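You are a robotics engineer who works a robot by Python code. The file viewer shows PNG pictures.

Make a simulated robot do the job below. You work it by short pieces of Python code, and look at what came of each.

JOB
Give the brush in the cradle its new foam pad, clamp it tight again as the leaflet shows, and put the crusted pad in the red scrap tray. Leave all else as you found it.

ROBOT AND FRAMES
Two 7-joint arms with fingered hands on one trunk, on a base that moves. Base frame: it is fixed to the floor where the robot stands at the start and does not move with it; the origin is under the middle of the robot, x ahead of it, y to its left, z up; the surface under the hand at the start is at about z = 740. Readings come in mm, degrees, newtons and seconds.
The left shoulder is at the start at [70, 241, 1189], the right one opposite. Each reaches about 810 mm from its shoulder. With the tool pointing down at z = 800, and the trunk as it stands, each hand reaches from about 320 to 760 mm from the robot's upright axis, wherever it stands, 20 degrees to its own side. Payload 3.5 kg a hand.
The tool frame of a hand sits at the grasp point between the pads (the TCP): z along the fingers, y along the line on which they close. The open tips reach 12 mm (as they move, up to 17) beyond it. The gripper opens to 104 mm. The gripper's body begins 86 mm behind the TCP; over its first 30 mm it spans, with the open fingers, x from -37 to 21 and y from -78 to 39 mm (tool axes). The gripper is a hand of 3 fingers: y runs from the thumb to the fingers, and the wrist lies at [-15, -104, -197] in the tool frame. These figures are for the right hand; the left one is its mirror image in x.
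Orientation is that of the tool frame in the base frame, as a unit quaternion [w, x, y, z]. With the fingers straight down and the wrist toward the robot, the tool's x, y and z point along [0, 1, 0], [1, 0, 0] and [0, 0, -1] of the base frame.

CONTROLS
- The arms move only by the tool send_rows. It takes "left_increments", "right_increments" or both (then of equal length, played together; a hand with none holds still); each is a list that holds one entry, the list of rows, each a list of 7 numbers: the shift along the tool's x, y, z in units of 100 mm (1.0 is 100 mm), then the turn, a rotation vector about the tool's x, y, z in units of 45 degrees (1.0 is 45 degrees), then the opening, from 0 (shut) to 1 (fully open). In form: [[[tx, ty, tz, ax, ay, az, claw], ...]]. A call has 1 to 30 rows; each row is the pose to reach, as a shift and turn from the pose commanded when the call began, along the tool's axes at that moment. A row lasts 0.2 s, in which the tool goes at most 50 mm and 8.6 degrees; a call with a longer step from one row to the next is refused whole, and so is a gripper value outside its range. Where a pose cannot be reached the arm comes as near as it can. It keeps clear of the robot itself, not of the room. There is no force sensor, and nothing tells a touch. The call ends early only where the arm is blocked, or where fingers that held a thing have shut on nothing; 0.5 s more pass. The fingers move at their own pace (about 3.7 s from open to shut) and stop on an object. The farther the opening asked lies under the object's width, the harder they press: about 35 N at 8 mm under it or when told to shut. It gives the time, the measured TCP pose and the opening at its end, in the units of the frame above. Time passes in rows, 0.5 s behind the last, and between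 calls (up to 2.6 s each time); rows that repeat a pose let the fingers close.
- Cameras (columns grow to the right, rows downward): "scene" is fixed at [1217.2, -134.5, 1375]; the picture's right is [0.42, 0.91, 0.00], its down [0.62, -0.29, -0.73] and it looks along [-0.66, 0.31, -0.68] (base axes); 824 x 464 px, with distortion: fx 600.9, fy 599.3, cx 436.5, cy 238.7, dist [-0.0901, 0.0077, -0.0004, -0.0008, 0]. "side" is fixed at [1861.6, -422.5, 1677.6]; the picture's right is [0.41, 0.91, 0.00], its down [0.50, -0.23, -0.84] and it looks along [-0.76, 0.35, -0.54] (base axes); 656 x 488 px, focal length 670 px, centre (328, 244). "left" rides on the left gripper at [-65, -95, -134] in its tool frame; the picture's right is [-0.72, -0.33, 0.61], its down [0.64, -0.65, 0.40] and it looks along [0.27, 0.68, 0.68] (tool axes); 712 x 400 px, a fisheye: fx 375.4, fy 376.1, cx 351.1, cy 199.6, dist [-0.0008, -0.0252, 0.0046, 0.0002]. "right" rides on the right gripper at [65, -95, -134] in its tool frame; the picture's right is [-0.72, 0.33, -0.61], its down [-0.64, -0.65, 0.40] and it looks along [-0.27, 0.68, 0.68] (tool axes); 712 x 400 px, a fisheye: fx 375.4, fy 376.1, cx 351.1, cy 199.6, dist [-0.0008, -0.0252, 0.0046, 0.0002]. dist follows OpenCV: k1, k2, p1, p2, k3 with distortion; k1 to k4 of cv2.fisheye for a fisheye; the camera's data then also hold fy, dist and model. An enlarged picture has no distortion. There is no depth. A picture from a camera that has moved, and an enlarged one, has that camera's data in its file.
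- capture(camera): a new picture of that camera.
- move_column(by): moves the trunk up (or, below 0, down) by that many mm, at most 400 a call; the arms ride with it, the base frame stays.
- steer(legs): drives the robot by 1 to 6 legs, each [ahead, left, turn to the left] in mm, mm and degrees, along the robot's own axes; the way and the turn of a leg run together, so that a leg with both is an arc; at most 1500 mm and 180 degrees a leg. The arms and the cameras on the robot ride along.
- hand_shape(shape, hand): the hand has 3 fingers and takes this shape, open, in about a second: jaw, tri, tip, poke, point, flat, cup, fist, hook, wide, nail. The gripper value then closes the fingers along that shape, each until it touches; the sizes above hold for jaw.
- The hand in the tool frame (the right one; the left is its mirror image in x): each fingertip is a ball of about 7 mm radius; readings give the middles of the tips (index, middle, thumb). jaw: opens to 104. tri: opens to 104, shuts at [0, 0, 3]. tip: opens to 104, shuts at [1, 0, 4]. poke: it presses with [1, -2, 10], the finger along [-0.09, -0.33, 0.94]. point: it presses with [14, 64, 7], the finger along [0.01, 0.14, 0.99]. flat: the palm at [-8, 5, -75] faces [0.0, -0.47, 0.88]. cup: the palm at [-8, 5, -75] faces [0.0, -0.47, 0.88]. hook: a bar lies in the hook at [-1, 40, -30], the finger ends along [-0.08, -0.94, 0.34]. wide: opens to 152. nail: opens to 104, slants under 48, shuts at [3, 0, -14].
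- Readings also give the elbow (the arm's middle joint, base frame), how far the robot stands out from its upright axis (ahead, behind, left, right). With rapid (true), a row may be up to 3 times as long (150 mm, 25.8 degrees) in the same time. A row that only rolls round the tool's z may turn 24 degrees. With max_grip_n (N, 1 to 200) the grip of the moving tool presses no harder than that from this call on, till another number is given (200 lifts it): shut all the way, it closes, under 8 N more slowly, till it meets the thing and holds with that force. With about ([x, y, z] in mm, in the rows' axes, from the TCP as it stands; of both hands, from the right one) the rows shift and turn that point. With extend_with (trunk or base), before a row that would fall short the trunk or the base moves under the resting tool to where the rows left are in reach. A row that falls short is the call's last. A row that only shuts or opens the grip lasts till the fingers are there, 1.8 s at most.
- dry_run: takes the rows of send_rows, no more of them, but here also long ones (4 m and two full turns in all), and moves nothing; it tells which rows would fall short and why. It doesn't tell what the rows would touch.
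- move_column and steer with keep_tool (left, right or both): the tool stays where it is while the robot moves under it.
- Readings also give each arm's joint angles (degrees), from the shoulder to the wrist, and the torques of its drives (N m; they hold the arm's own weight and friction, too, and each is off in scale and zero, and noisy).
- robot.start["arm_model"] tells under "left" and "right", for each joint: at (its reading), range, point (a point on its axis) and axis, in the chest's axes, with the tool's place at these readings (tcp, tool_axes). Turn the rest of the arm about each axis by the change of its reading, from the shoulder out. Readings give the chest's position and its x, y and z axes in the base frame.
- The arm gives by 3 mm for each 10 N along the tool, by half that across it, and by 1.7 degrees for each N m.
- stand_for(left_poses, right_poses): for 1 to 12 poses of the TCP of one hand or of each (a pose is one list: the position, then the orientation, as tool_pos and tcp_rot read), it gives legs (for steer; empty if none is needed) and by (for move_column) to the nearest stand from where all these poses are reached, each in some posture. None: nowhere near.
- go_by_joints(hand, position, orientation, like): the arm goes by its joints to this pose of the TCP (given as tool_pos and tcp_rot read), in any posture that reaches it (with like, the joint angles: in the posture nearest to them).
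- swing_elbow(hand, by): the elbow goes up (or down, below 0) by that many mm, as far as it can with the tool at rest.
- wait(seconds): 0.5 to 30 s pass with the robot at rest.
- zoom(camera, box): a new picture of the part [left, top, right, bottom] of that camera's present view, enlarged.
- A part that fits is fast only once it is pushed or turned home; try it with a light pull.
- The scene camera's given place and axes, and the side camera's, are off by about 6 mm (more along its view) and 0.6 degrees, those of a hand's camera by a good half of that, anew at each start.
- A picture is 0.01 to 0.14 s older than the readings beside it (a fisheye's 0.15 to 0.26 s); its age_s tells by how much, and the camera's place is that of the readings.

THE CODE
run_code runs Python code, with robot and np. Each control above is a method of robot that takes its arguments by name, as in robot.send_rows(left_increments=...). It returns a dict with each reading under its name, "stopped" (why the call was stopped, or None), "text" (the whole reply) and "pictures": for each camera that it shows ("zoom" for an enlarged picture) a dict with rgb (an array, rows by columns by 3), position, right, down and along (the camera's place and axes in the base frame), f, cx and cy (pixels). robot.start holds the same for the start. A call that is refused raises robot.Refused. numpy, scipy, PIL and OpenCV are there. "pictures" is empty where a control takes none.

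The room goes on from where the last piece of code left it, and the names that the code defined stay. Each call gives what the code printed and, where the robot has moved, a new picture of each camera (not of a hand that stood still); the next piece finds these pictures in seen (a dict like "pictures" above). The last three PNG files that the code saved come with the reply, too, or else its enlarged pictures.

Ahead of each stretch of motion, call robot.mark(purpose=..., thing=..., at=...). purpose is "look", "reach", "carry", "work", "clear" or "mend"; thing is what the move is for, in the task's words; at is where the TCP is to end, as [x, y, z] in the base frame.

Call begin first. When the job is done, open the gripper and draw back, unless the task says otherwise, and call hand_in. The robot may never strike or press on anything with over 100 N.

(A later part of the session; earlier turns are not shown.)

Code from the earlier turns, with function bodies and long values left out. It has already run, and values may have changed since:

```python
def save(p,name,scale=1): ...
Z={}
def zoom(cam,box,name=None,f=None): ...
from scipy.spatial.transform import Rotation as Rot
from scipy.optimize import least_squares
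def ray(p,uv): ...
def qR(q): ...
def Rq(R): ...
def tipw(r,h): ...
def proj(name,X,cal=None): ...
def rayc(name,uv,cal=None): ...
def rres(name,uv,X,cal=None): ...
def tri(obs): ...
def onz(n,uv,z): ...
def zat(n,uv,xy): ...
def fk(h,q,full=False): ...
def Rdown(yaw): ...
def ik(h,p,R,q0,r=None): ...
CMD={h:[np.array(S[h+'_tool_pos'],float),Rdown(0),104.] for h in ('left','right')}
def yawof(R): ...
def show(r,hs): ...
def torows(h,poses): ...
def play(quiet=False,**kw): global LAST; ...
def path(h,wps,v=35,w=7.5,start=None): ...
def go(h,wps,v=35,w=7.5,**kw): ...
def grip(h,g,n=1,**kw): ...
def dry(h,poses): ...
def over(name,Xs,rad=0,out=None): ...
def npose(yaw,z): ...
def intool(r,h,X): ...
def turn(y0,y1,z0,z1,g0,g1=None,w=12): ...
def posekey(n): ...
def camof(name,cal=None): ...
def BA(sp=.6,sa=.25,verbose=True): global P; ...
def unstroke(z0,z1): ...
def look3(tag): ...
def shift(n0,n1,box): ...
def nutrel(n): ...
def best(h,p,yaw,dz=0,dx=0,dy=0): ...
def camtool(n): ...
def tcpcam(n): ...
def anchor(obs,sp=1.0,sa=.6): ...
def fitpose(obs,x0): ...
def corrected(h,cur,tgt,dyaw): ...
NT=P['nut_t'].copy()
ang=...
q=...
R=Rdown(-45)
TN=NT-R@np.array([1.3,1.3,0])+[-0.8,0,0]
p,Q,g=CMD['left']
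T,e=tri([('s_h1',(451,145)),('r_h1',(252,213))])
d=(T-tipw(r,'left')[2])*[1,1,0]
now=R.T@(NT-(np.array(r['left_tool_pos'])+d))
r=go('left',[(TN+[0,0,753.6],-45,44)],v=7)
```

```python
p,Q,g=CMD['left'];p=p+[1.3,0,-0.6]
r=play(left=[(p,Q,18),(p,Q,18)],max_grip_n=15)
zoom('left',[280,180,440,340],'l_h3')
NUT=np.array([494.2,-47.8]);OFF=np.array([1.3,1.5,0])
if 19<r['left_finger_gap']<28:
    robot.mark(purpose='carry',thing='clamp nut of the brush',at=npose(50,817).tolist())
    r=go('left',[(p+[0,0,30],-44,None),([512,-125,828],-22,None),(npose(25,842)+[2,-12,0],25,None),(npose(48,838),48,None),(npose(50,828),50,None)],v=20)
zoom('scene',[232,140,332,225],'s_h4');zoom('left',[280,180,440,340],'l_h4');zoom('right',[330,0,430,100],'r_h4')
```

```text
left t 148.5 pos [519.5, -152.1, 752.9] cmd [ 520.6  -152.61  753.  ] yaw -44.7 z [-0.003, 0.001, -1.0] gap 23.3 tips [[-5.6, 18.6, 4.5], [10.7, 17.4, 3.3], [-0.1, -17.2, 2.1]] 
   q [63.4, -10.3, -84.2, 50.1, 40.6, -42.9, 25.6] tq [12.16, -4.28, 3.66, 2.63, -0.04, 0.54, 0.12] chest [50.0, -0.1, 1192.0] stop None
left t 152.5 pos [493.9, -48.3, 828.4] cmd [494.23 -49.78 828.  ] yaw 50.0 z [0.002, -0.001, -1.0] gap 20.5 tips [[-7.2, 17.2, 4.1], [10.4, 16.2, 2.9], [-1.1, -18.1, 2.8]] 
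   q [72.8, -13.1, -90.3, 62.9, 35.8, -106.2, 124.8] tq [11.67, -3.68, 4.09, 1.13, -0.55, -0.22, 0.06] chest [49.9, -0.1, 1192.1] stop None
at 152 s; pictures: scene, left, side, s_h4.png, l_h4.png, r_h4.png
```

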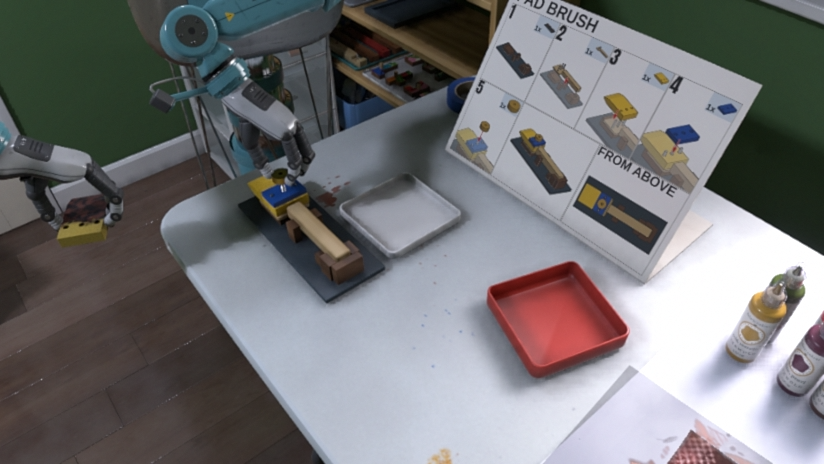

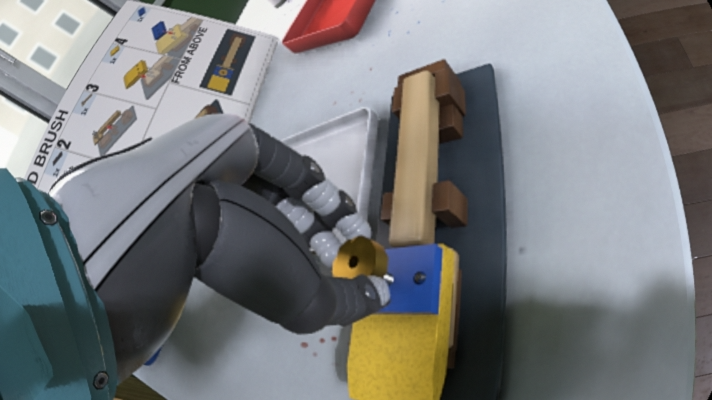

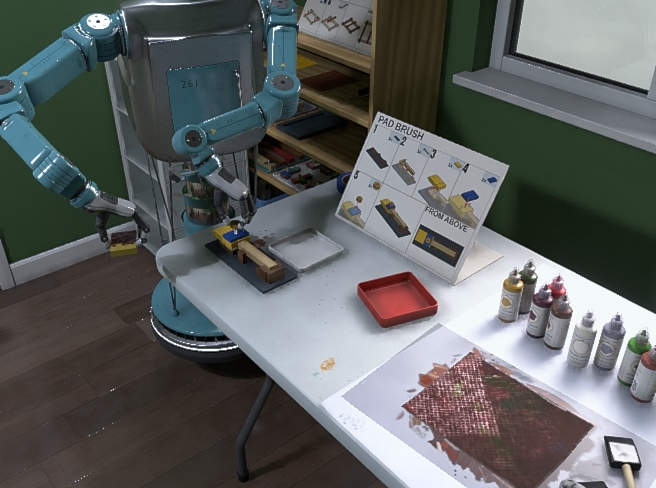

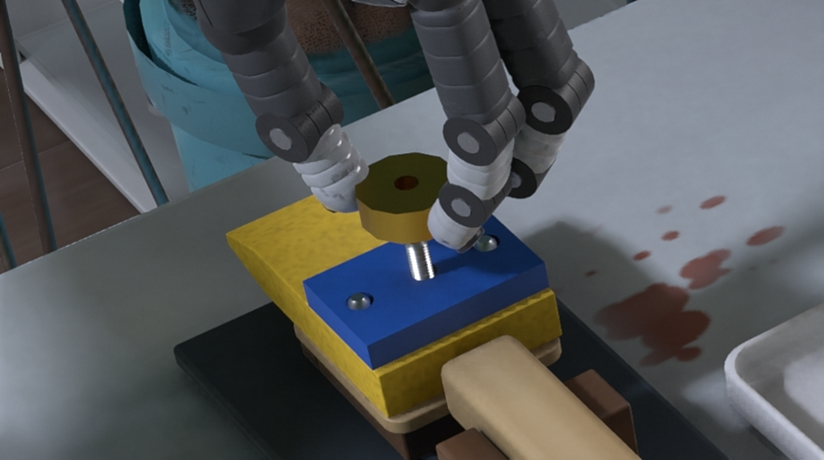

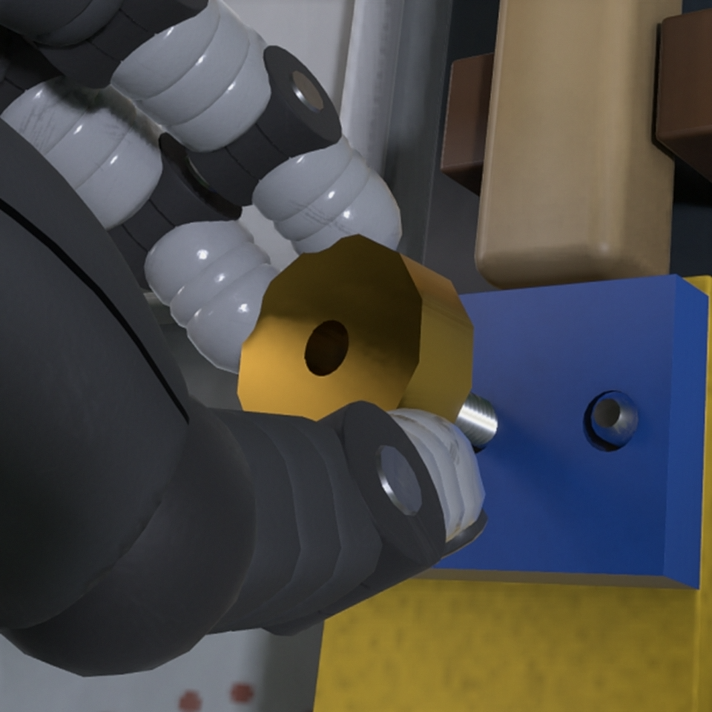

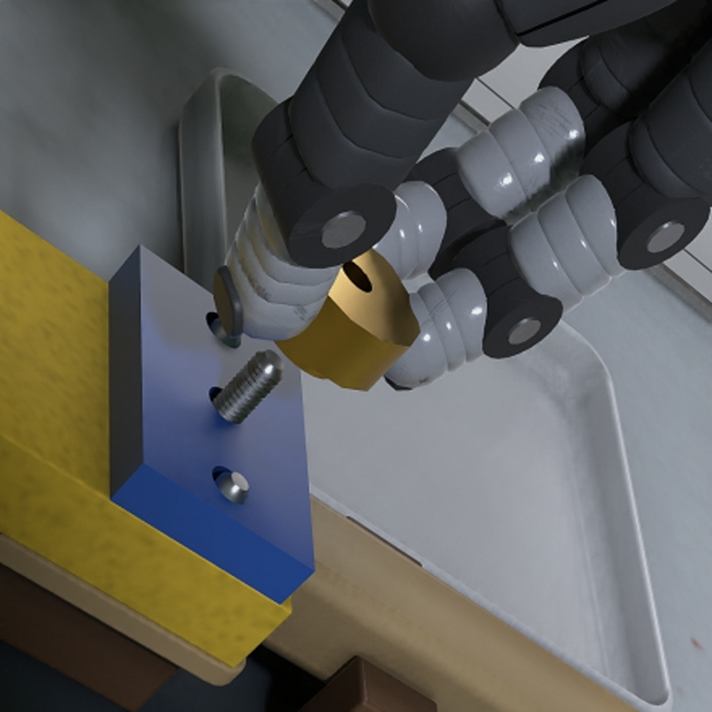

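```python
c_nr=onz('s_h4',(303,283),797.7);c_fr=onz('s_h4',(367,347),797.7);c_fl=onz('s_h4',(545,262),797.7);c_nl=c_nr+c_fl-c_fr;pR=onz('s_h4',(357,295.5),799.7);print(c_nr,c_fr,c_fl,c_nl,pR)
anchor([('l_h4',(663,575),c_nr),('l_h4',(675,274),c_fr),('l_h4',(605.5,412),pR)],sp=1.2)
anchor([('r_h4',(145,463),c_nr),('r_h4',(315,569),c_fr),('r_h4',(139,244),c_nl),('r_h4',(239,483),pR)])
print('stud',onz('r_h4',(273.5,362),809.75))
X,e=tri([('s_h4',(406,183)),('l_h4',(326,348)),('r_h4',(356.5,276))]);print('nut',X,e)
def nutfit(obs,x0):
    # obs: (picture, pixel, 'c' hole | 't' top vertex | 'b' lower vertex)
    an=np.radians(np.arange(12)*30);ring=np.c_[14*np.cos(an),14*np.sin(an),0*an]
    def f(x):
        Q=(Rot.from_rotvec(np.radians([x[3],x[4],0]))*Rot.from_euler('z',x[5],degrees=True)).as_matrix();out=[]
        for n,uv,k in obs:
            Ms=[np.zeros(3)] if k=='c' else ring+([0,0,-10] if k=='b' else 0)
            o,d=rayc(n,uv);v=x[:3]+np.array(Ms)@Q.T-o;v=v-np.outer(v@d,d);out.append(v[np.argmin((v**2).sum(1))])
        return np.concatenate(out)
    s=min((least_squares(f,np.r_[x0,0,0,a]) for a in (0,8,15,22)),key=lambda s:s.cost)
    ax=Rot.from_rotvec(np.radians([s.x[3],s.x[4],0])).apply([0,0,1]);print('fit',s.x,np.linalg.norm(s.fun.reshape(-1,3),axis=1),'bottom',s.x[:3]-14*ax);return s.x,ax
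x,ax=nutfit([('s_h4',(406,183),'c'),('l_h4',(326,348),'c'),('r_h4',(356.5,276),'c'),('l_h4',(358,234),'t'),('l_h4',(399,252),'t'),('l_h4',(420,296),'t'),('l_h4',(419,352),'t'),('l_h4',(238,381),'t'),('l_h4',(450,280),'b'),('l_h4',(473,324),'b'),('l_h4',(472,381),'b'),('r_h4',(420,331),'t'),('r_h4',(408,347),'t'),('r_h4',(366,391),'b'),('s_h4',(393,213),'t'),('s_h4',(404,244),'b')][:-2],X)
zoom('side',[205,205,265,250],'d_h4');zoom('scene',[255,155,305,195],'s_h5')
```

```text
[485.5  -79.22 797.7 ] [519.55 -69.61 797.7 ] [503.79 -15.38 797.7 ] [469.74 -24.99 797.7 ] [499.42 -67.1  799.7 ]
anchor [ 2.26 -0.25 -0.69 -0.11 -0.26  0.4 ] [0.74, 0.44, 0.98]
anchor [ 0.69 -0.75 -0.49 -0.15  0.05 -0.16] [0.75, 0.53, 0.18, 1.11]
stud [495.18 -48.78 809.75]
nut [495.43 -47.55 829.32] [0.46 0.38 0.48]
fit [495.67 -47.47 829.26  -2.49   1.11   5.5 ] [0.58 0.58 0.27 0.55 0.42 0.26 0.55 0.88 0.19 0.02 0.45 0.2  0.25 0.15] bottom [495.4  -48.08 815.27]
at 152 s; pictures: d_h4.png, s_h5.png
```

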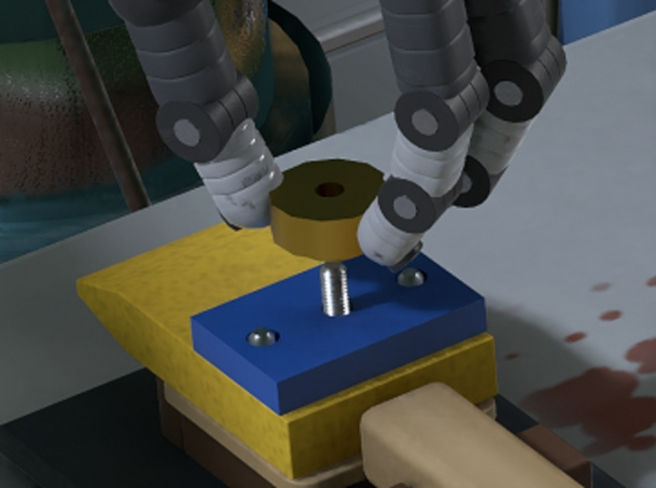

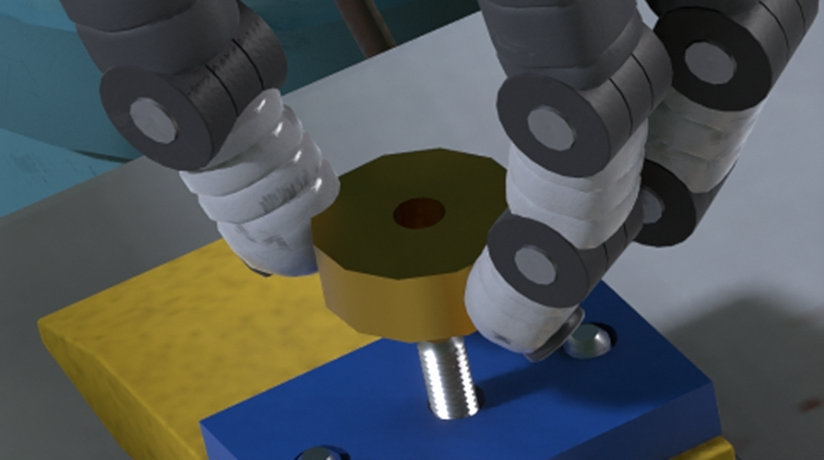

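```python
p,Q,g=CMD['left'];T=Rot.from_rotvec(np.radians([2.3,-1.0,0])).as_matrix()
pv=np.array([*NUT,p[2]-13])
p1=pv+T@(p-pv)+[-0.1,0.6,0];Q1=T@Q
r=go('left',[(p1+[0,0,-2.5],Q1,None),(p1+[0,0,-10],Q1,None)],v=2.2,w=1.5)
zoom('scene',[255,155,305,195],'s_h6');zoom('left',[280,180,440,340],'l_h6');zoom('right',[330,0,430,100],'r_h6')
```

```text
left t 154.6 pos [495.2, -49.3, 818.7] cmd [493.91 -49.7  817.91] yaw 50.1 z [0.019, 0.042, -0.999] gap 20.8 tips [[-5.9, 16.5, 4.2], [10.4, 16.2, 2.9], [-0.1, -18.5, 3.0]] 
   q [71.9, -15.4, -92.1, 59.0, 34.3, -105.7, 124.5] tq [11.79, -4.12, 3.61, 1.29, -0.57, -0.32, 0.17] chest [49.9, -0.1, 1192.1] stop None
at 155 s; pictures: scene, left, side, s_h6.png, l_h6.png, r_h6.png
```

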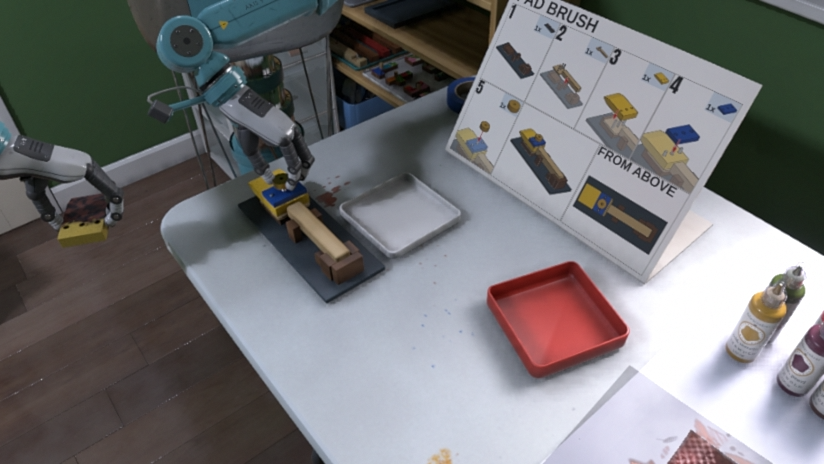

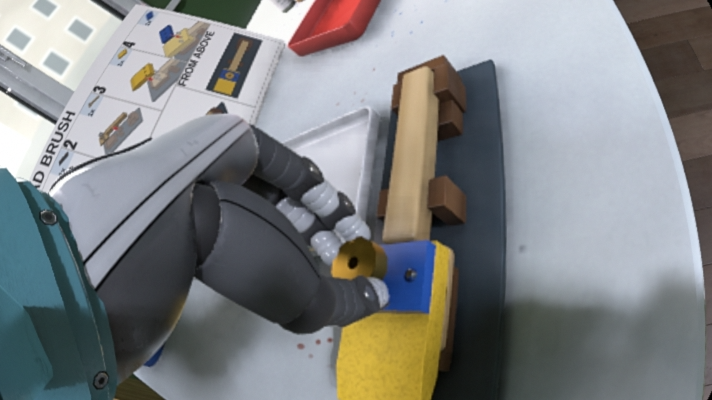

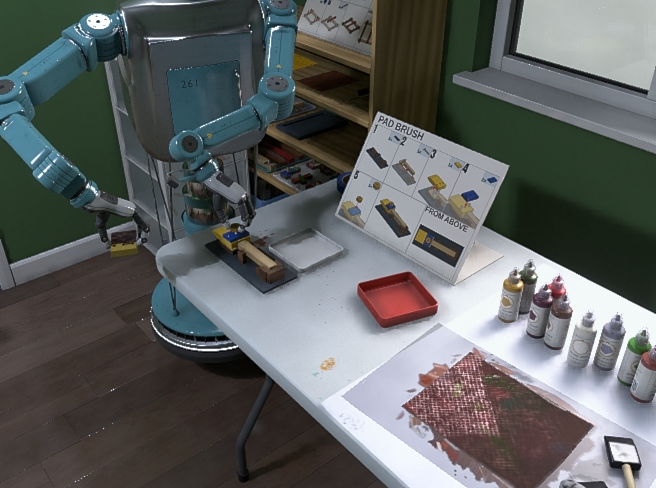

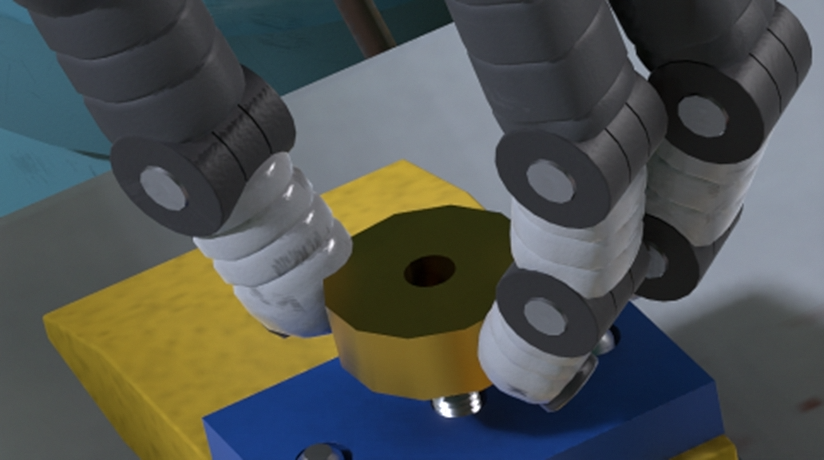

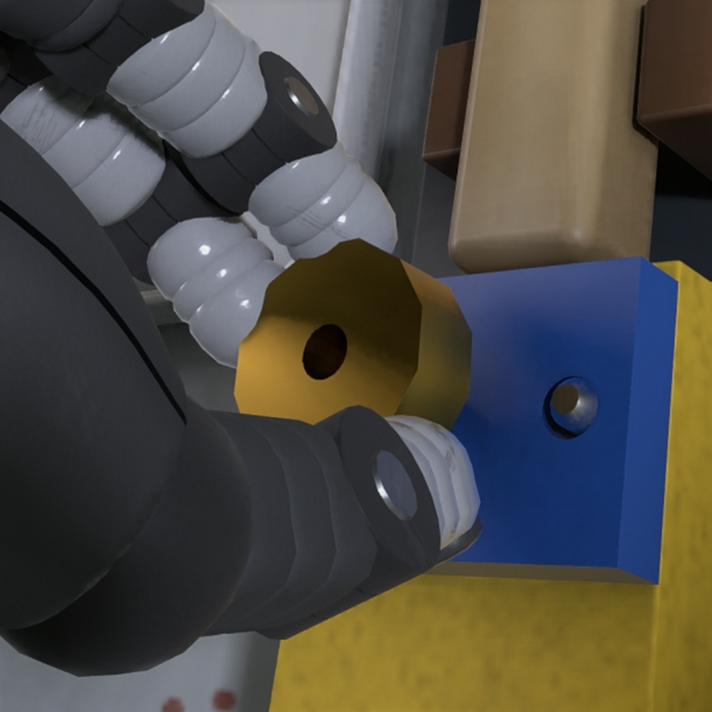

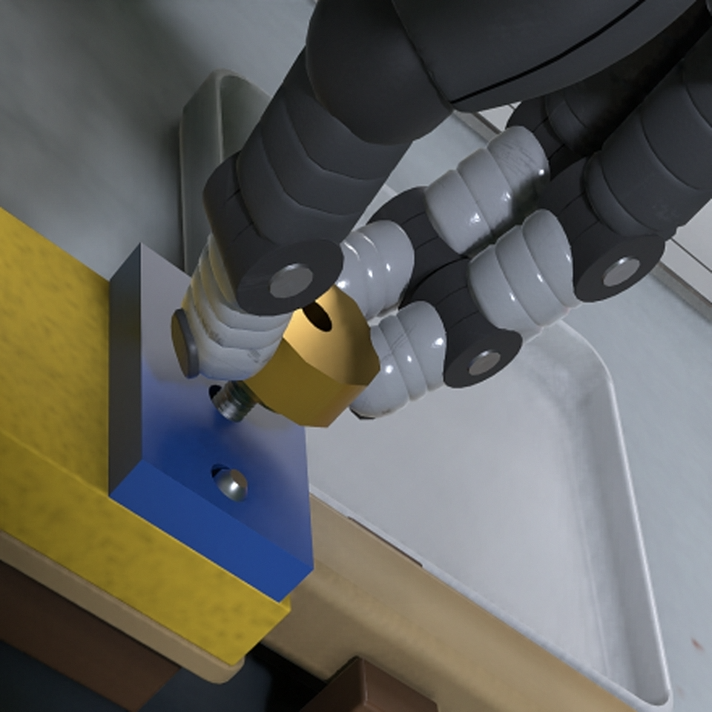

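```python
robot.mark(purpose='work',thing='clamp nut of the brush (screw on)',at=npose(-130,813.5).tolist())
p,Q,g=CMD['left']
a=path('left',[(p+[0,0,-3.8],Q,None)],v=2)
r=play(left=a)
zoom('scene',[255,155,305,195],'s_i0')
def spin(dyaw,dz,w=10,shift=(0,0)):
    p,Q,g=CMD['left'];c=np.array([*NUT,0]);n=int(np.ceil(abs(dyaw)/w))+2;vel=np.ones(n)
    if n>=5: vel[0]=vel[-1]=.35;vel[1]=vel[-2]=.75
    out=[]
    for s in np.cumsum(vel)/vel.sum():
        T=Rot.from_euler('z',dyaw*s,degrees=True).as_matrix();out.append((c+T@(p-c)+np.array([*shift,dz])*s,T@Q,g))
    return out
NUT=np.array([494.2,-47.6])
r=play(left=spin(-180,-0.7,w=8))
zoom('scene',[232,150,332,225],'s_i1');zoom('left',[280,180,440,340],'l_i1');zoom('right',[330,0,430,100],'r_i1')
```

```text
left t 155.5 pos [492.6, -50.0, 815.9] cmd [493.91 -49.7  814.11] yaw 50.1 z [0.017, 0.041, -0.999] gap 21.0 tips [[-6.1, 18.8, 4.2], [10.4, 16.2, 2.9], [-0.8, -17.3, 3.2]] 
   q [71.5, -15.6, -92.3, 58.6, 34.0, -105.3, 124.6] tq [11.32, -3.91, 3.65, 1.15, -0.54, -0.33, 0.08] chest [50.0, -0.1, 1192.1] stop None
left t 161.2 pos [494.6, -46.7, 813.8] cmd [494.49 -45.5  813.41] yaw -130.1 z [-0.022, -0.037, -0.999] gap 21.0 tips [[-6.1, 18.8, 4.2], [10.4, 16.2, 2.9], [-0.6, -17.0, 3.0]] 
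   q [78.6, -8.6, -91.5, 26.4, 120.2, -79.1, -103.5] tq [13.85, -1.27, 1.85, 0.79, 0.19, -0.47, 0.19] chest [50.1, -0.2, 1191.7] stop None
at 161 s; pictures: scene, left, side, s_i1.png, l_i1.png, r_i1.png
```

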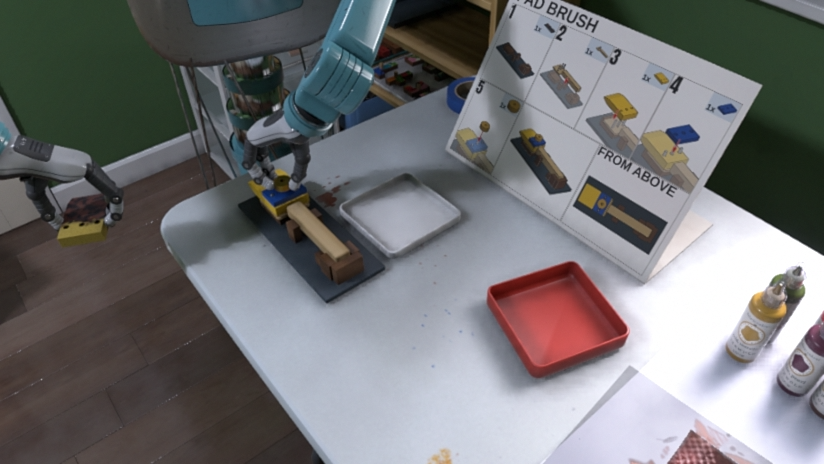

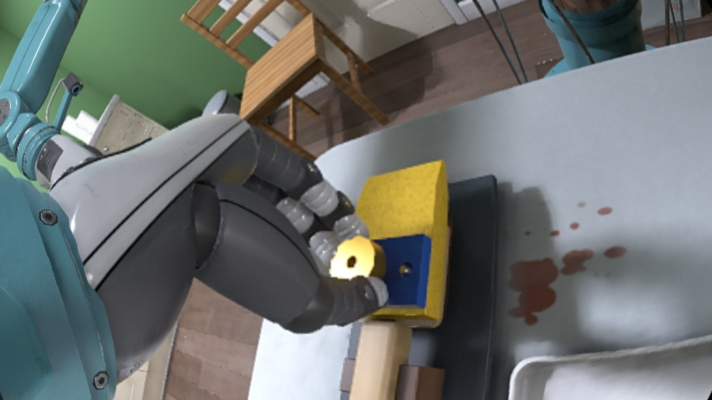

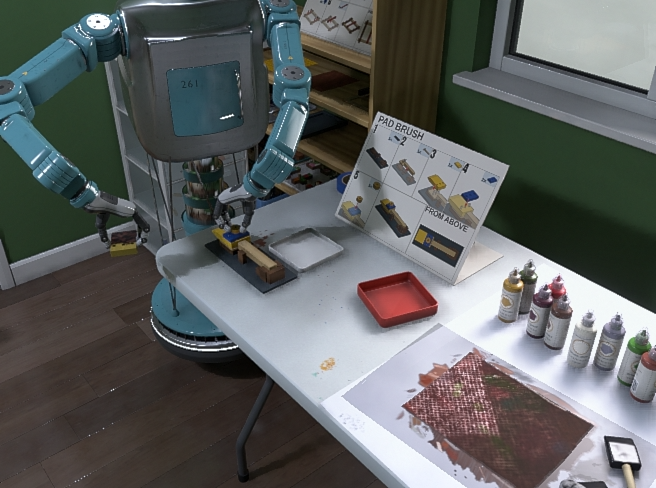

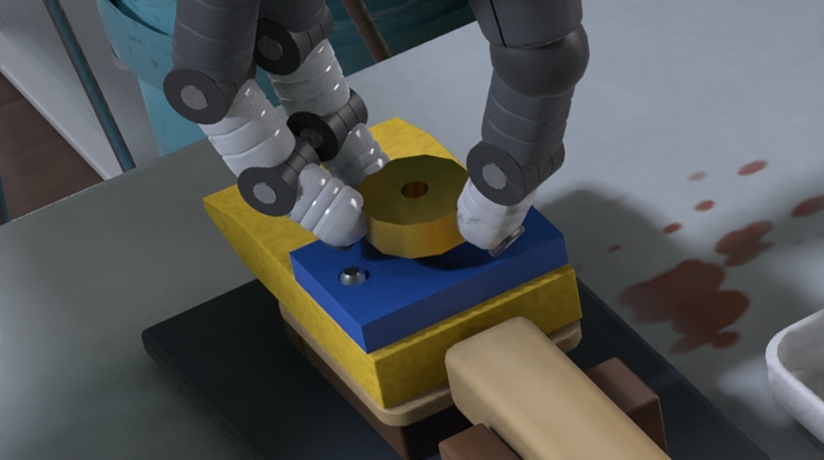

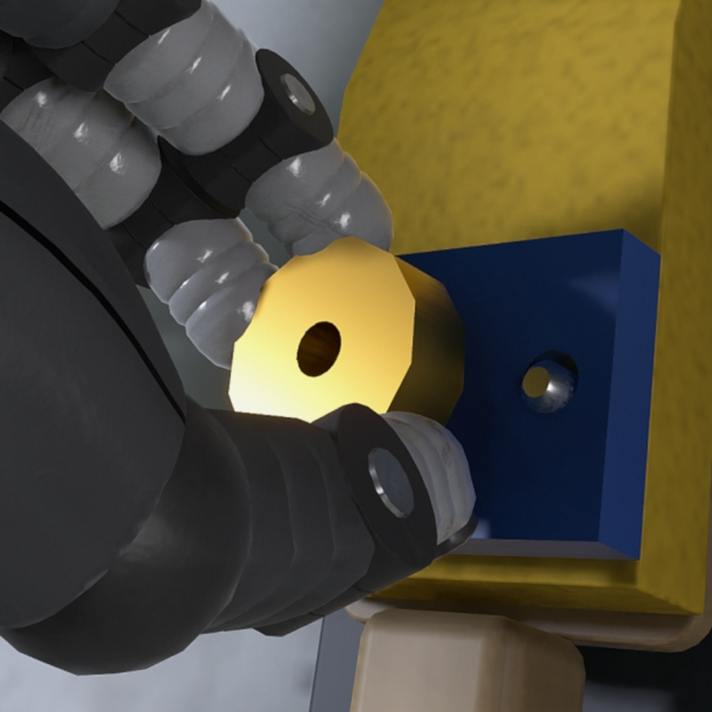

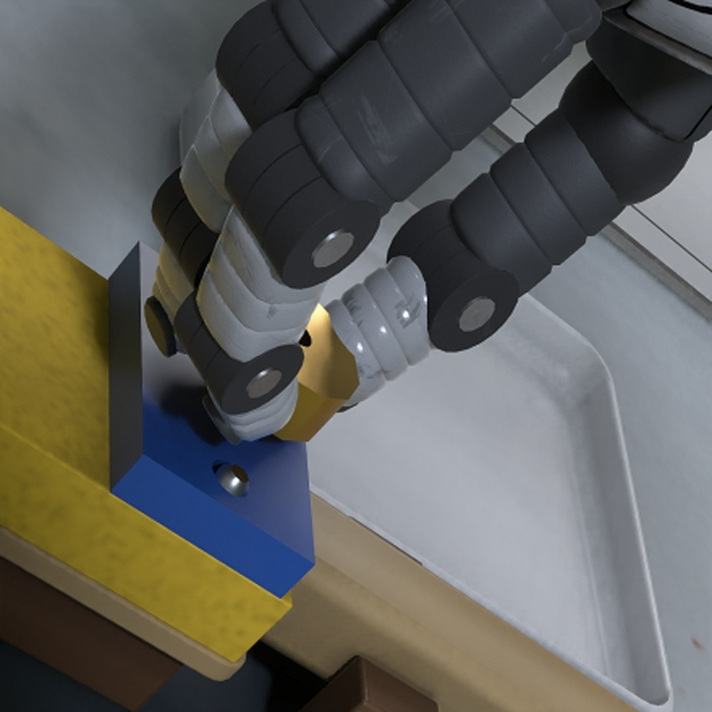

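```python
B0=np.array([436,249,740.]);E=np.array([400,121,0.]);E/=np.linalg.norm(E);K=np.array([-E[1],E[0],0])
o,d=rayc('d_leaf',(226,29));TL=o+d*((B0-o)@E)/(d@E);print('top left',TL,np.linalg.norm(TL-B0))
Lp=np.array([B0+(TL-B0)*a+E*b for a in np.linspace(0,1,15) for b in np.linspace(0,420,15)])
q=np.array(r['left_joint angles'])
for y in range(-130,51,20):
    q0=q.copy();q0[2]=-92
    q,e,pp=ik('left',[495,-48,815],Rdown(y),q0);seg=np.array([pp[3]+(pp[5]-pp[3])*s for s in np.linspace(0,1,10)])
    print(y,q.round(),pp[3].round(),round(np.linalg.norm(seg[:,None]-Lp[None],axis=2).min()))
Z['s_leaf2']=zoom('scene',[440,0,780,290]);print(shift('s_leaf','s_leaf2',(360,90,620,400)))
```

```text
top left [ 392.73  392.04 1006.49] 305.52856597613265
-130 [  79.   -9.  -93.   27.  119.  -78. -101.] [ 347.  164. 1095.] 247
-110 [ 80.   5. -95.  54. 115. -59. -74.] [ 356.  236. 1093.] 182
-90 [  82.   12. -100.   70.  105.  -42.  -44.] [ 357.  274. 1101.] 155
-70 [ 78.  16. -96.  81.  74. -39.  -2.] [ 349.  295. 1087.] 134
-50 [ 71.  16. -89.  89.  46. -50.  31.] [ 336.  298. 1057.] 121
-30 [ 68.  14. -87.  92.  31. -64.  56.] [ 330.  283. 1041.] 130
-10 [ 67.   8. -87.  90.  23. -78.  76.] [ 329.  256. 1034.] 150
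10 [ 66.   2. -86.  85.  21. -91.  92.] [ 326.  221. 1030.] 178
30 [  65.   -6.  -85.   75.   21. -101.  106.] [ 321.  182. 1031.] 214
50 [  66.  -14.  -82.   61.   23. -107.  119.] [ 313.  141. 1040.] 255
(0, 0, 1.0)
at 161 s; pictures: 280_zoom.png
```

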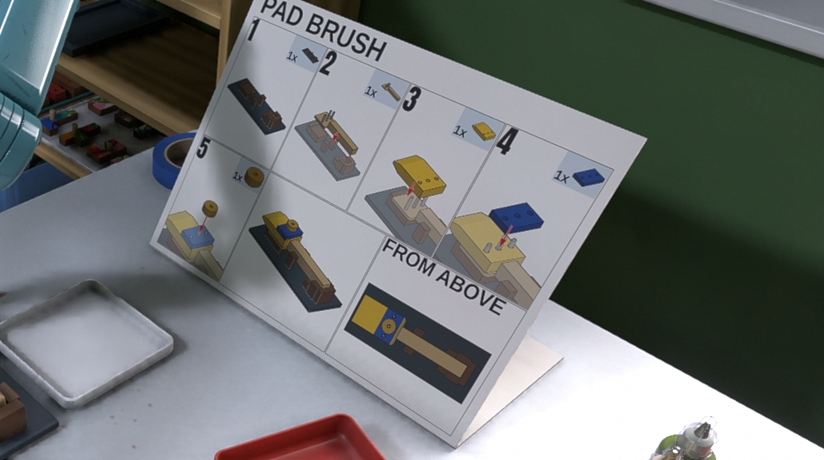

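```python
OFF=np.array([1.4,2.4,0]);NUT=np.array([494.7,-47.9])
def look4(tag):
    a=zoom('scene',[232,150,332,225]);b=zoom('left',[290,200,430,340]);c=zoom('side',[205,210,265,255])
    Z['s_'+tag]=a;Z['l_'+tag]=b;Z['d_'+tag]=c
    save(np.hstack([a['rgb'][60:460,260:600],b['rgb'][130:530,180:660],c['rgb'][60:460,160:520]]),'m_'+tag+'.png')
def back(z0):
    robot.mark(purpose='work',thing='clamp nut of the brush (regrip for the next half turn)',at=npose(50,z0).tolist())
    p,Q,g=CMD['left'];y0=yawof(Q)
    if Q[2,2]>-.9999: rows=path('left',[(npose(y0+12,z0),y0+12,45)],w=6,start=[p,Q,45])+turn(y0+12,50,z0,z0,45,w=16)[1:]
    else: rows=turn(y0,50,p[2],z0,45,w=16)
    return play(left=[(p,Q,45)]+rows,quiet=True)
def fwd(z0,z1,y1=-130,n=18,w=13):
    robot.mark(purpose='work',thing='clamp nut of the brush (screw down)',at=npose(y1,z1).tolist())
    return play(left=[(CMD['left'][0],CMD['left'][1],18)]+turn(50,y1,z0,z1,18,w=w),max_grip_n=n)
r=back(814.8);look4('j1')
if not r['stopped']: r=fwd(814.8,813.9);look4('j2')
```

```text
left t 171.2 pos [494.2, -47.4, 814.3] cmd [495.17 -45.16 813.9 ] yaw -130.2 z [0.002, -0.005, -1.0] gap 21.2 tips [[-6.4, 16.0, 4.7], [11.1, 17.1, 2.7], [0.2, -18.2, 1.9]] 
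   q [78.3, -8.0, -89.3, 29.1, 115.4, -78.6, -100.7] tq [15.02, 0.56, 2.78, 0.4, -0.01, 0.15, 0.05] chest [49.5, -0.1, 1192.7] stop None
at 171 s; pictures: scene, side, m_j1.png, m_j2.png
```

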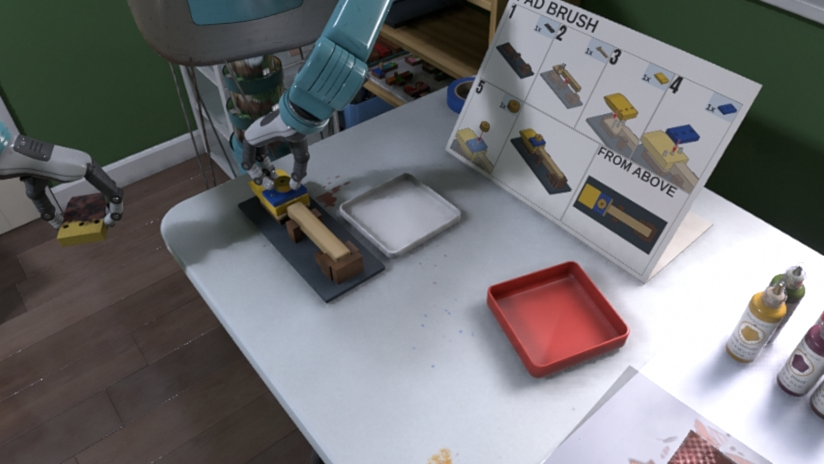

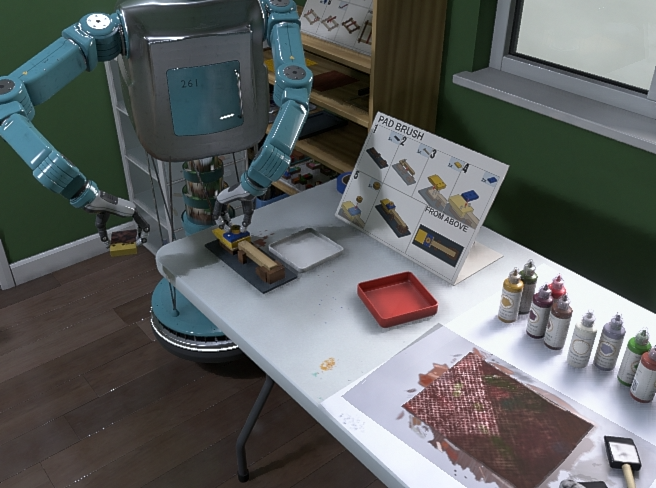

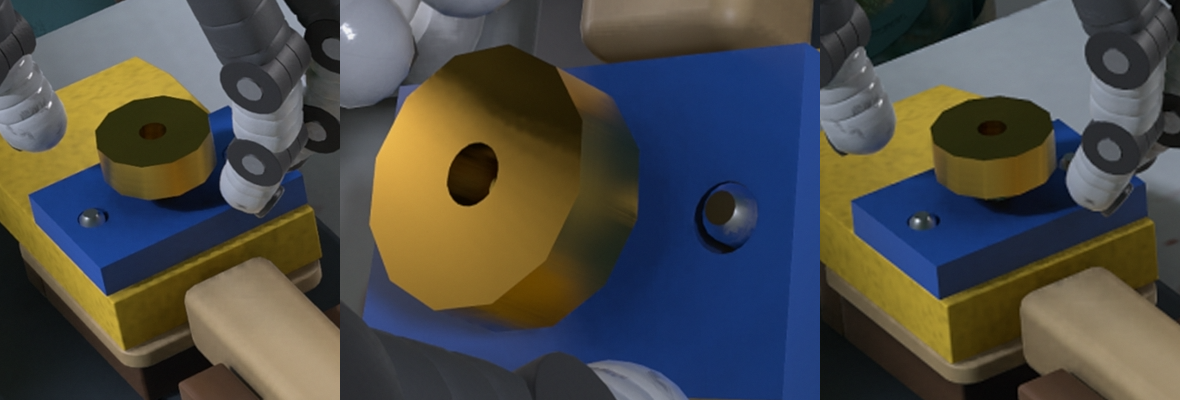

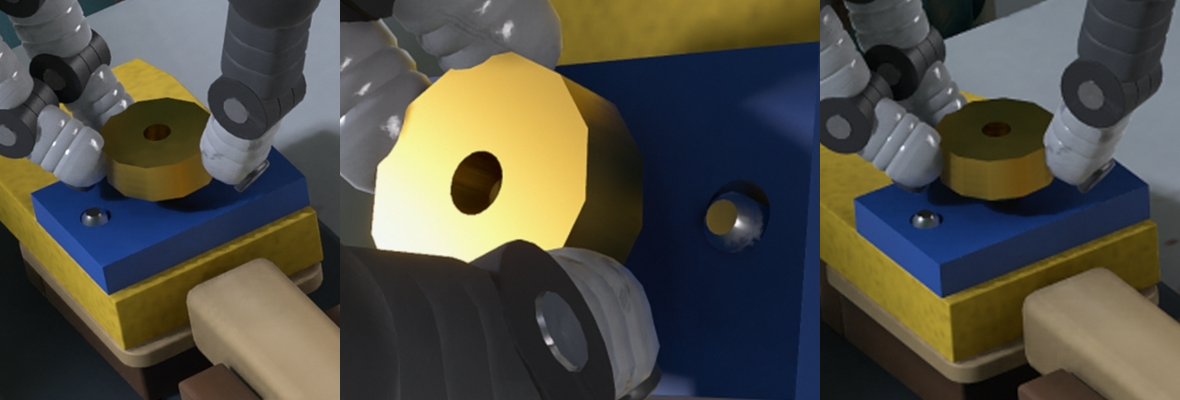

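```python
def nutrel2(n):
    a=shift('s_j2','s_'+n,(394,176,440,210));b=shift('s_j2','s_'+n,(325,300,440,410));c=shift('s_j2','s_'+n,(130,300,230,400));return a,b,a[1]-b[1],c
print(nutrel2('i1'),nutrel2('j1'))
N=2
for i in range(4):
    z0=814.8-.5*(N-1)
    r=back(z0)
    if r['stopped']: break
    r=fwd(z0,z0-.7);N+=1;look4('j%d'%N);s=nutrel2('j%d'%N);print(N,s)
    if r['stopped'] or abs(s[3][0])+abs(s[3][1])>3 or abs(s[1][0])+abs(s[1][1])>15: break
```

```text
((-2, -3, 0.96), (-1, -1, 1.0), -2, (0, 0, 1.0)) ((-4, -1, 0.79), (-2, 0, 0.99), -1, (0, 0, 1.0))
left t 180.5 pos [494.9, -46.1, 815.2] cmd [495.17 -45.16 813.6 ] yaw -129.8 z [-0.002, -0.006, -1.0] gap 21.8 tips [[-5.8, 17.5, 4.3], [10.4, 17.3, 2.2], [0.8, -17.2, 2.4]] 
   q [78.4, -7.7, -89.4, 29.7, 115.5, -78.3, -100.1] tq [14.03, -0.77, 2.7, 0.06, 0.17, -0.3, 0.06] chest [50.7, 0.5, 1191.7] stop None
3 ((0, 2, 0.92), (0, 0, 1.0), 2, (0, 0, 1.0))
left t 189.4 pos [494.7, -47.1, 813.9] cmd [495.17 -45.16 813.1 ] yaw -130.2 z [-0.003, -0.001, -1.0] gap 20.8 tips [[-5.7, 18.3, 3.5], [11.1, 15.9, 2.4], [-0.1, -16.8, 3.0]] 
   q [78.1, -8.8, -89.1, 27.4, 115.2, -79.2, -101.4] tq [13.39, 0.26, 1.39, -0.36, -0.33, -0.82, 0.15] chest [50.6, -0.7, 1192.8] stop None
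4 ((-1, 1, 0.94), (-1, -3, 0.99), 4, (0, 0, 1.0))
left t 198.7 pos [493.4, -45.7, 812.9] cmd [495.17 -45.16 812.6 ] yaw -129.9 z [0.0, -0.0, -1.0] gap 22.9 tips [[-5.9, 17.8, 4.1], [10.8, 17.1, 3.5], [0.5, -16.1, 2.2]] 
   q [78.3, -7.9, -89.2, 29.5, 115.0, -78.6, -100.0] tq [14.73, -1.51, 2.64, 0.54, 0.37, -0.26, 0.14] chest [50.1, -0.5, 1191.2] stop None
5 ((-3, 5, 0.76), (-2, -1, 0.99), 6, (0, 0, 1.0))
left t 207.8 pos [494.1, -45.5, 813.8] cmd [495.17 -45.16 812.1 ] yaw -130.2 z [0.001, -0.004, -1.0] gap 22.2 tips [[-5.9, 18.3, 3.8], [10.7, 16.7, 2.7], [-0.3, -16.8, 2.0]] 
   q [78.2, -8.3, -89.0, 28.4, 115.0, -78.9, -101.0] tq [13.75, -1.56, 2.89, 0.38, 0.42, -0.58, 0.12] chest [51.2, -0.4, 1192.2] stop None
6 ((0, 8, 0.65), (0, 1, 1.0), 7, (0, 0, 1.0))
at 208 s; pictures: scene, side, m_j4.png, m_j5.png, m_j6.png
```

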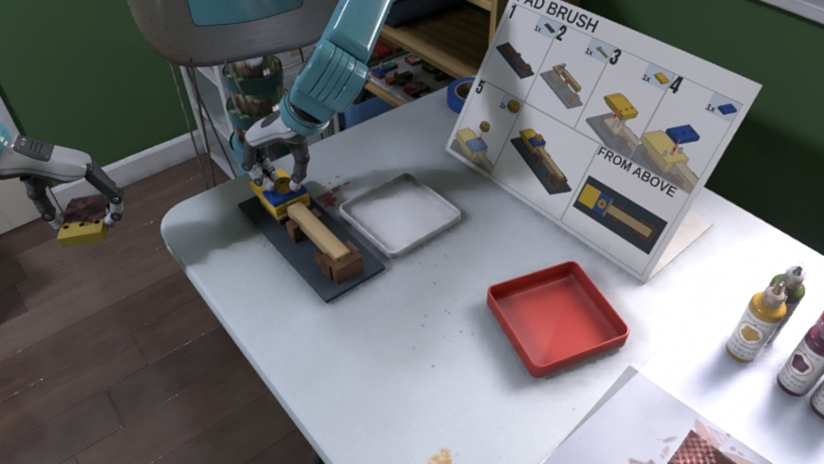

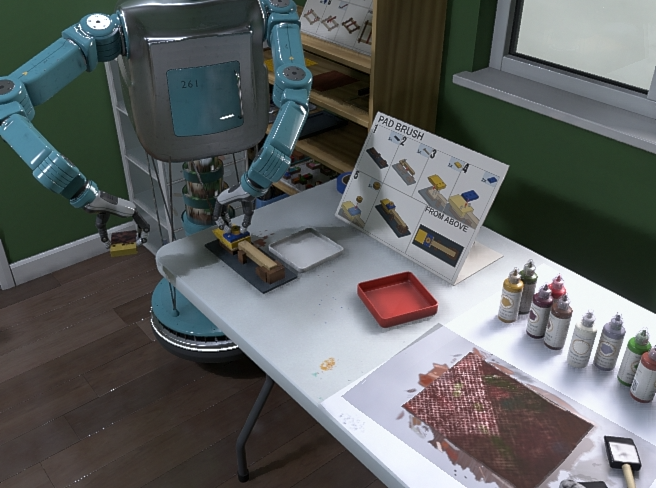

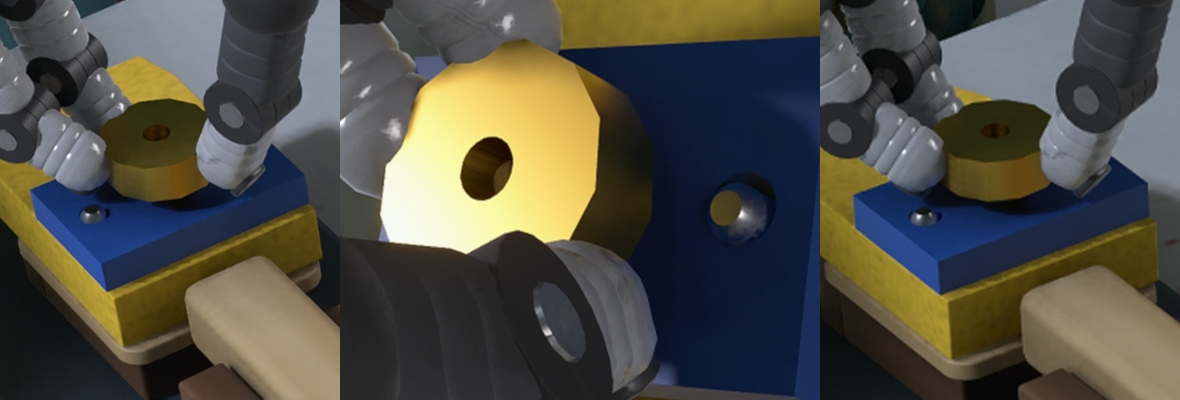

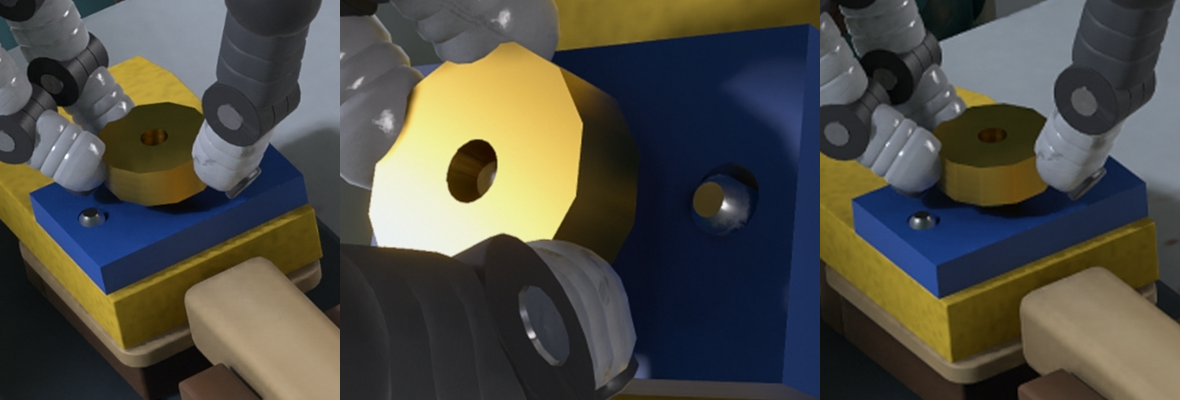

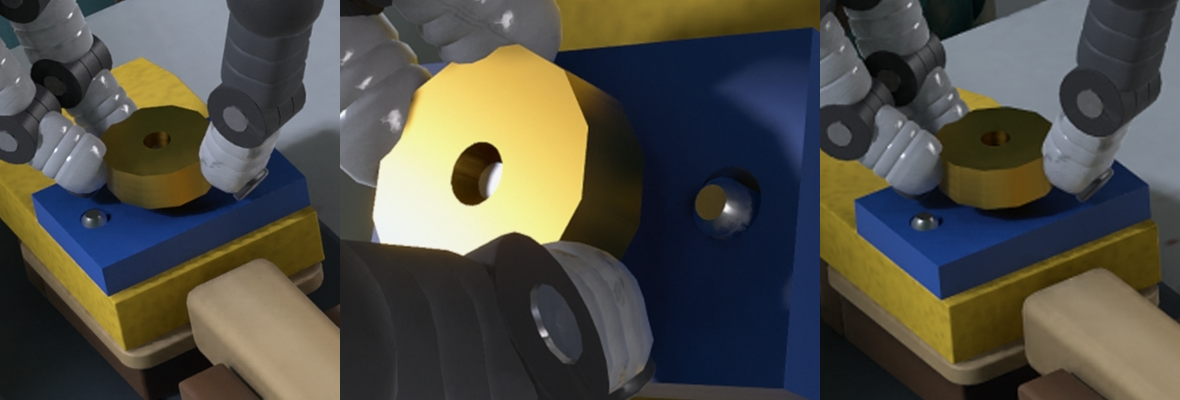

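```python
r=back(812.4)
r=fwd(812.4,811.9);N=7;look4('j7');print(nutrel2('j7'))
zoom('scene',[262,165,302,205],'s_k7')
```

```text
left t 216.8 pos [494.1, -45.9, 814.1] cmd [495.17 -45.16 811.9 ] yaw -129.9 z [-0.004, -0.001, -1.0] gap 22.8 tips [[-6.0, 18.8, 4.5], [11.3, 17.2, 3.3], [0.3, -15.9, 1.9]] 
   q [78.1, -8.5, -89.2, 27.9, 115.2, -78.9, -101.0] tq [14.35, -1.12, 1.96, 0.39, 0.09, -0.8, 0.17] chest [50.5, -0.7, 1192.2] stop None
((-10, 5, 0.66), (-2, -3, 0.99), 8, (0, 0, 1.0))
at 217 s; pictures: scene, side, m_j7.png, s_k7.png
```

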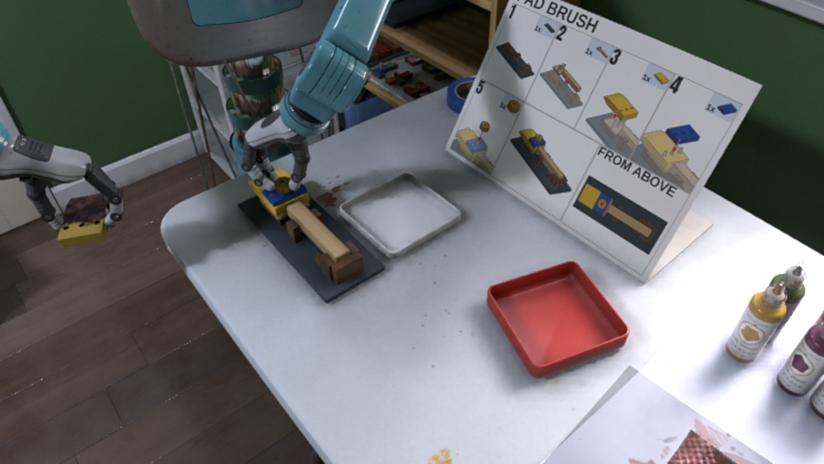

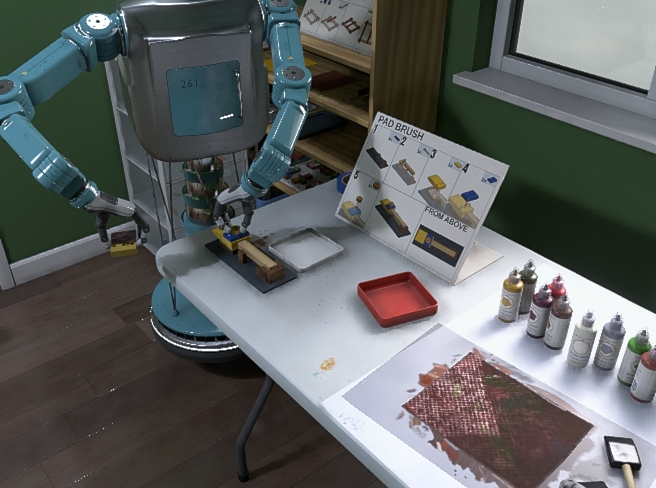

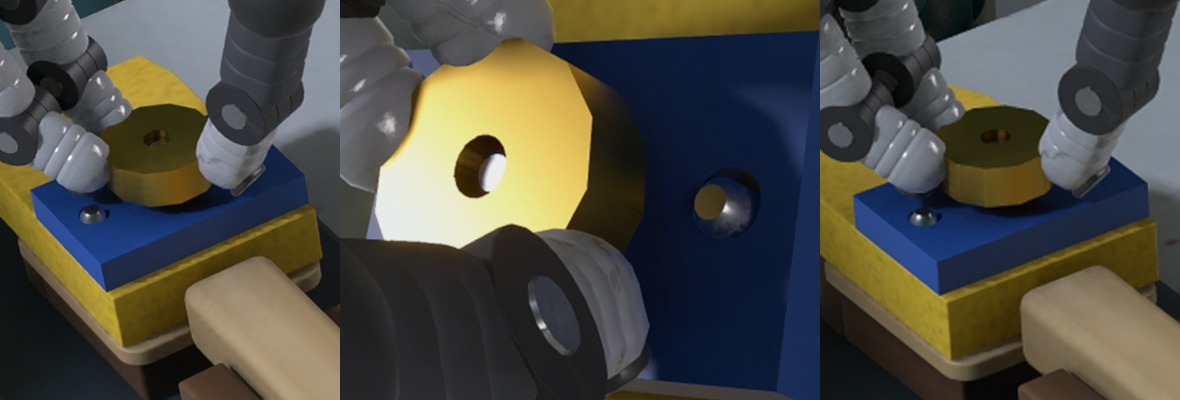

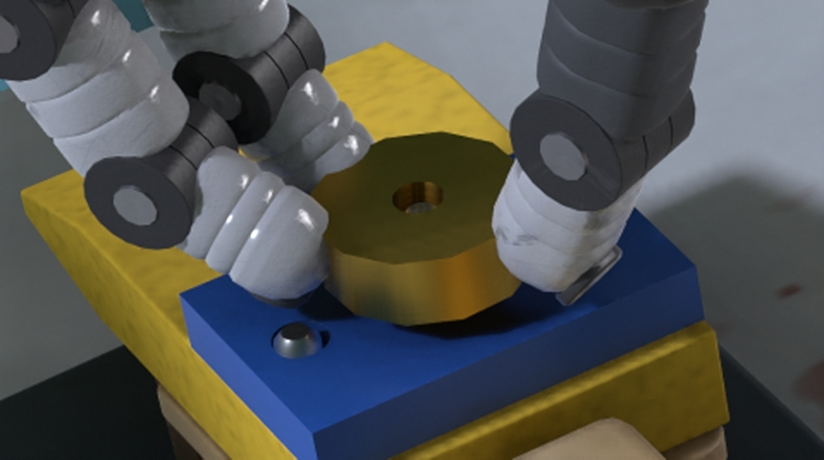

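```python
r=back(812.0)
robot.mark(purpose='work',thing='clamp nut of the brush (tighten)',at=npose(-130,811.6).tolist())
r=grip('left',16,max_grip_n=24);look4('k0')
r=play(left=turn(50,-55,812.0,811.7,16,w=11));look4('k1');print(nutrel2('k1'))
```

```text
left t 222.8 pos [494.3, -50.1, 813.0] cmd [494.23 -50.64 812.  ] yaw 50.0 z [0.002, -0.001, -1.0] gap 20.7 tips [[-5.6, 18.0, 3.6], [10.8, 17.0, 2.3], [0.0, -17.2, 1.8]] 
   q [69.5, -14.1, -88.5, 59.8, 31.2, -104.7, 123.0] tq [12.08, -3.74, 3.64, 1.75, -0.49, -0.33, 0.12] chest [50.8, 0.4, 1192.5] stop None
left t 226.1 pos [490.9, -47.0, 813.8] cmd [492.18 -46.74 811.7 ] yaw -54.8 z [-0.001, -0.004, -1.0] gap 20.7 tips [[-6.2, 17.6, 4.3], [10.8, 17.0, 2.3], [0.0, -17.2, 1.8]] 
   q [86.0, 14.8, -108.7, 87.8, 55.2, -35.3, 37.5] tq [13.87, 0.83, 5.73, 0.49, -0.11, 0.33, -0.01] chest [50.9, 0.3, 1192.4] stop None
((-1, 6, 0.57), (-2, -3, 0.98), 9, (0, 0, 1.0))
at 226 s; pictures: scene, left, side, m_k0.png, m_k1.png
```

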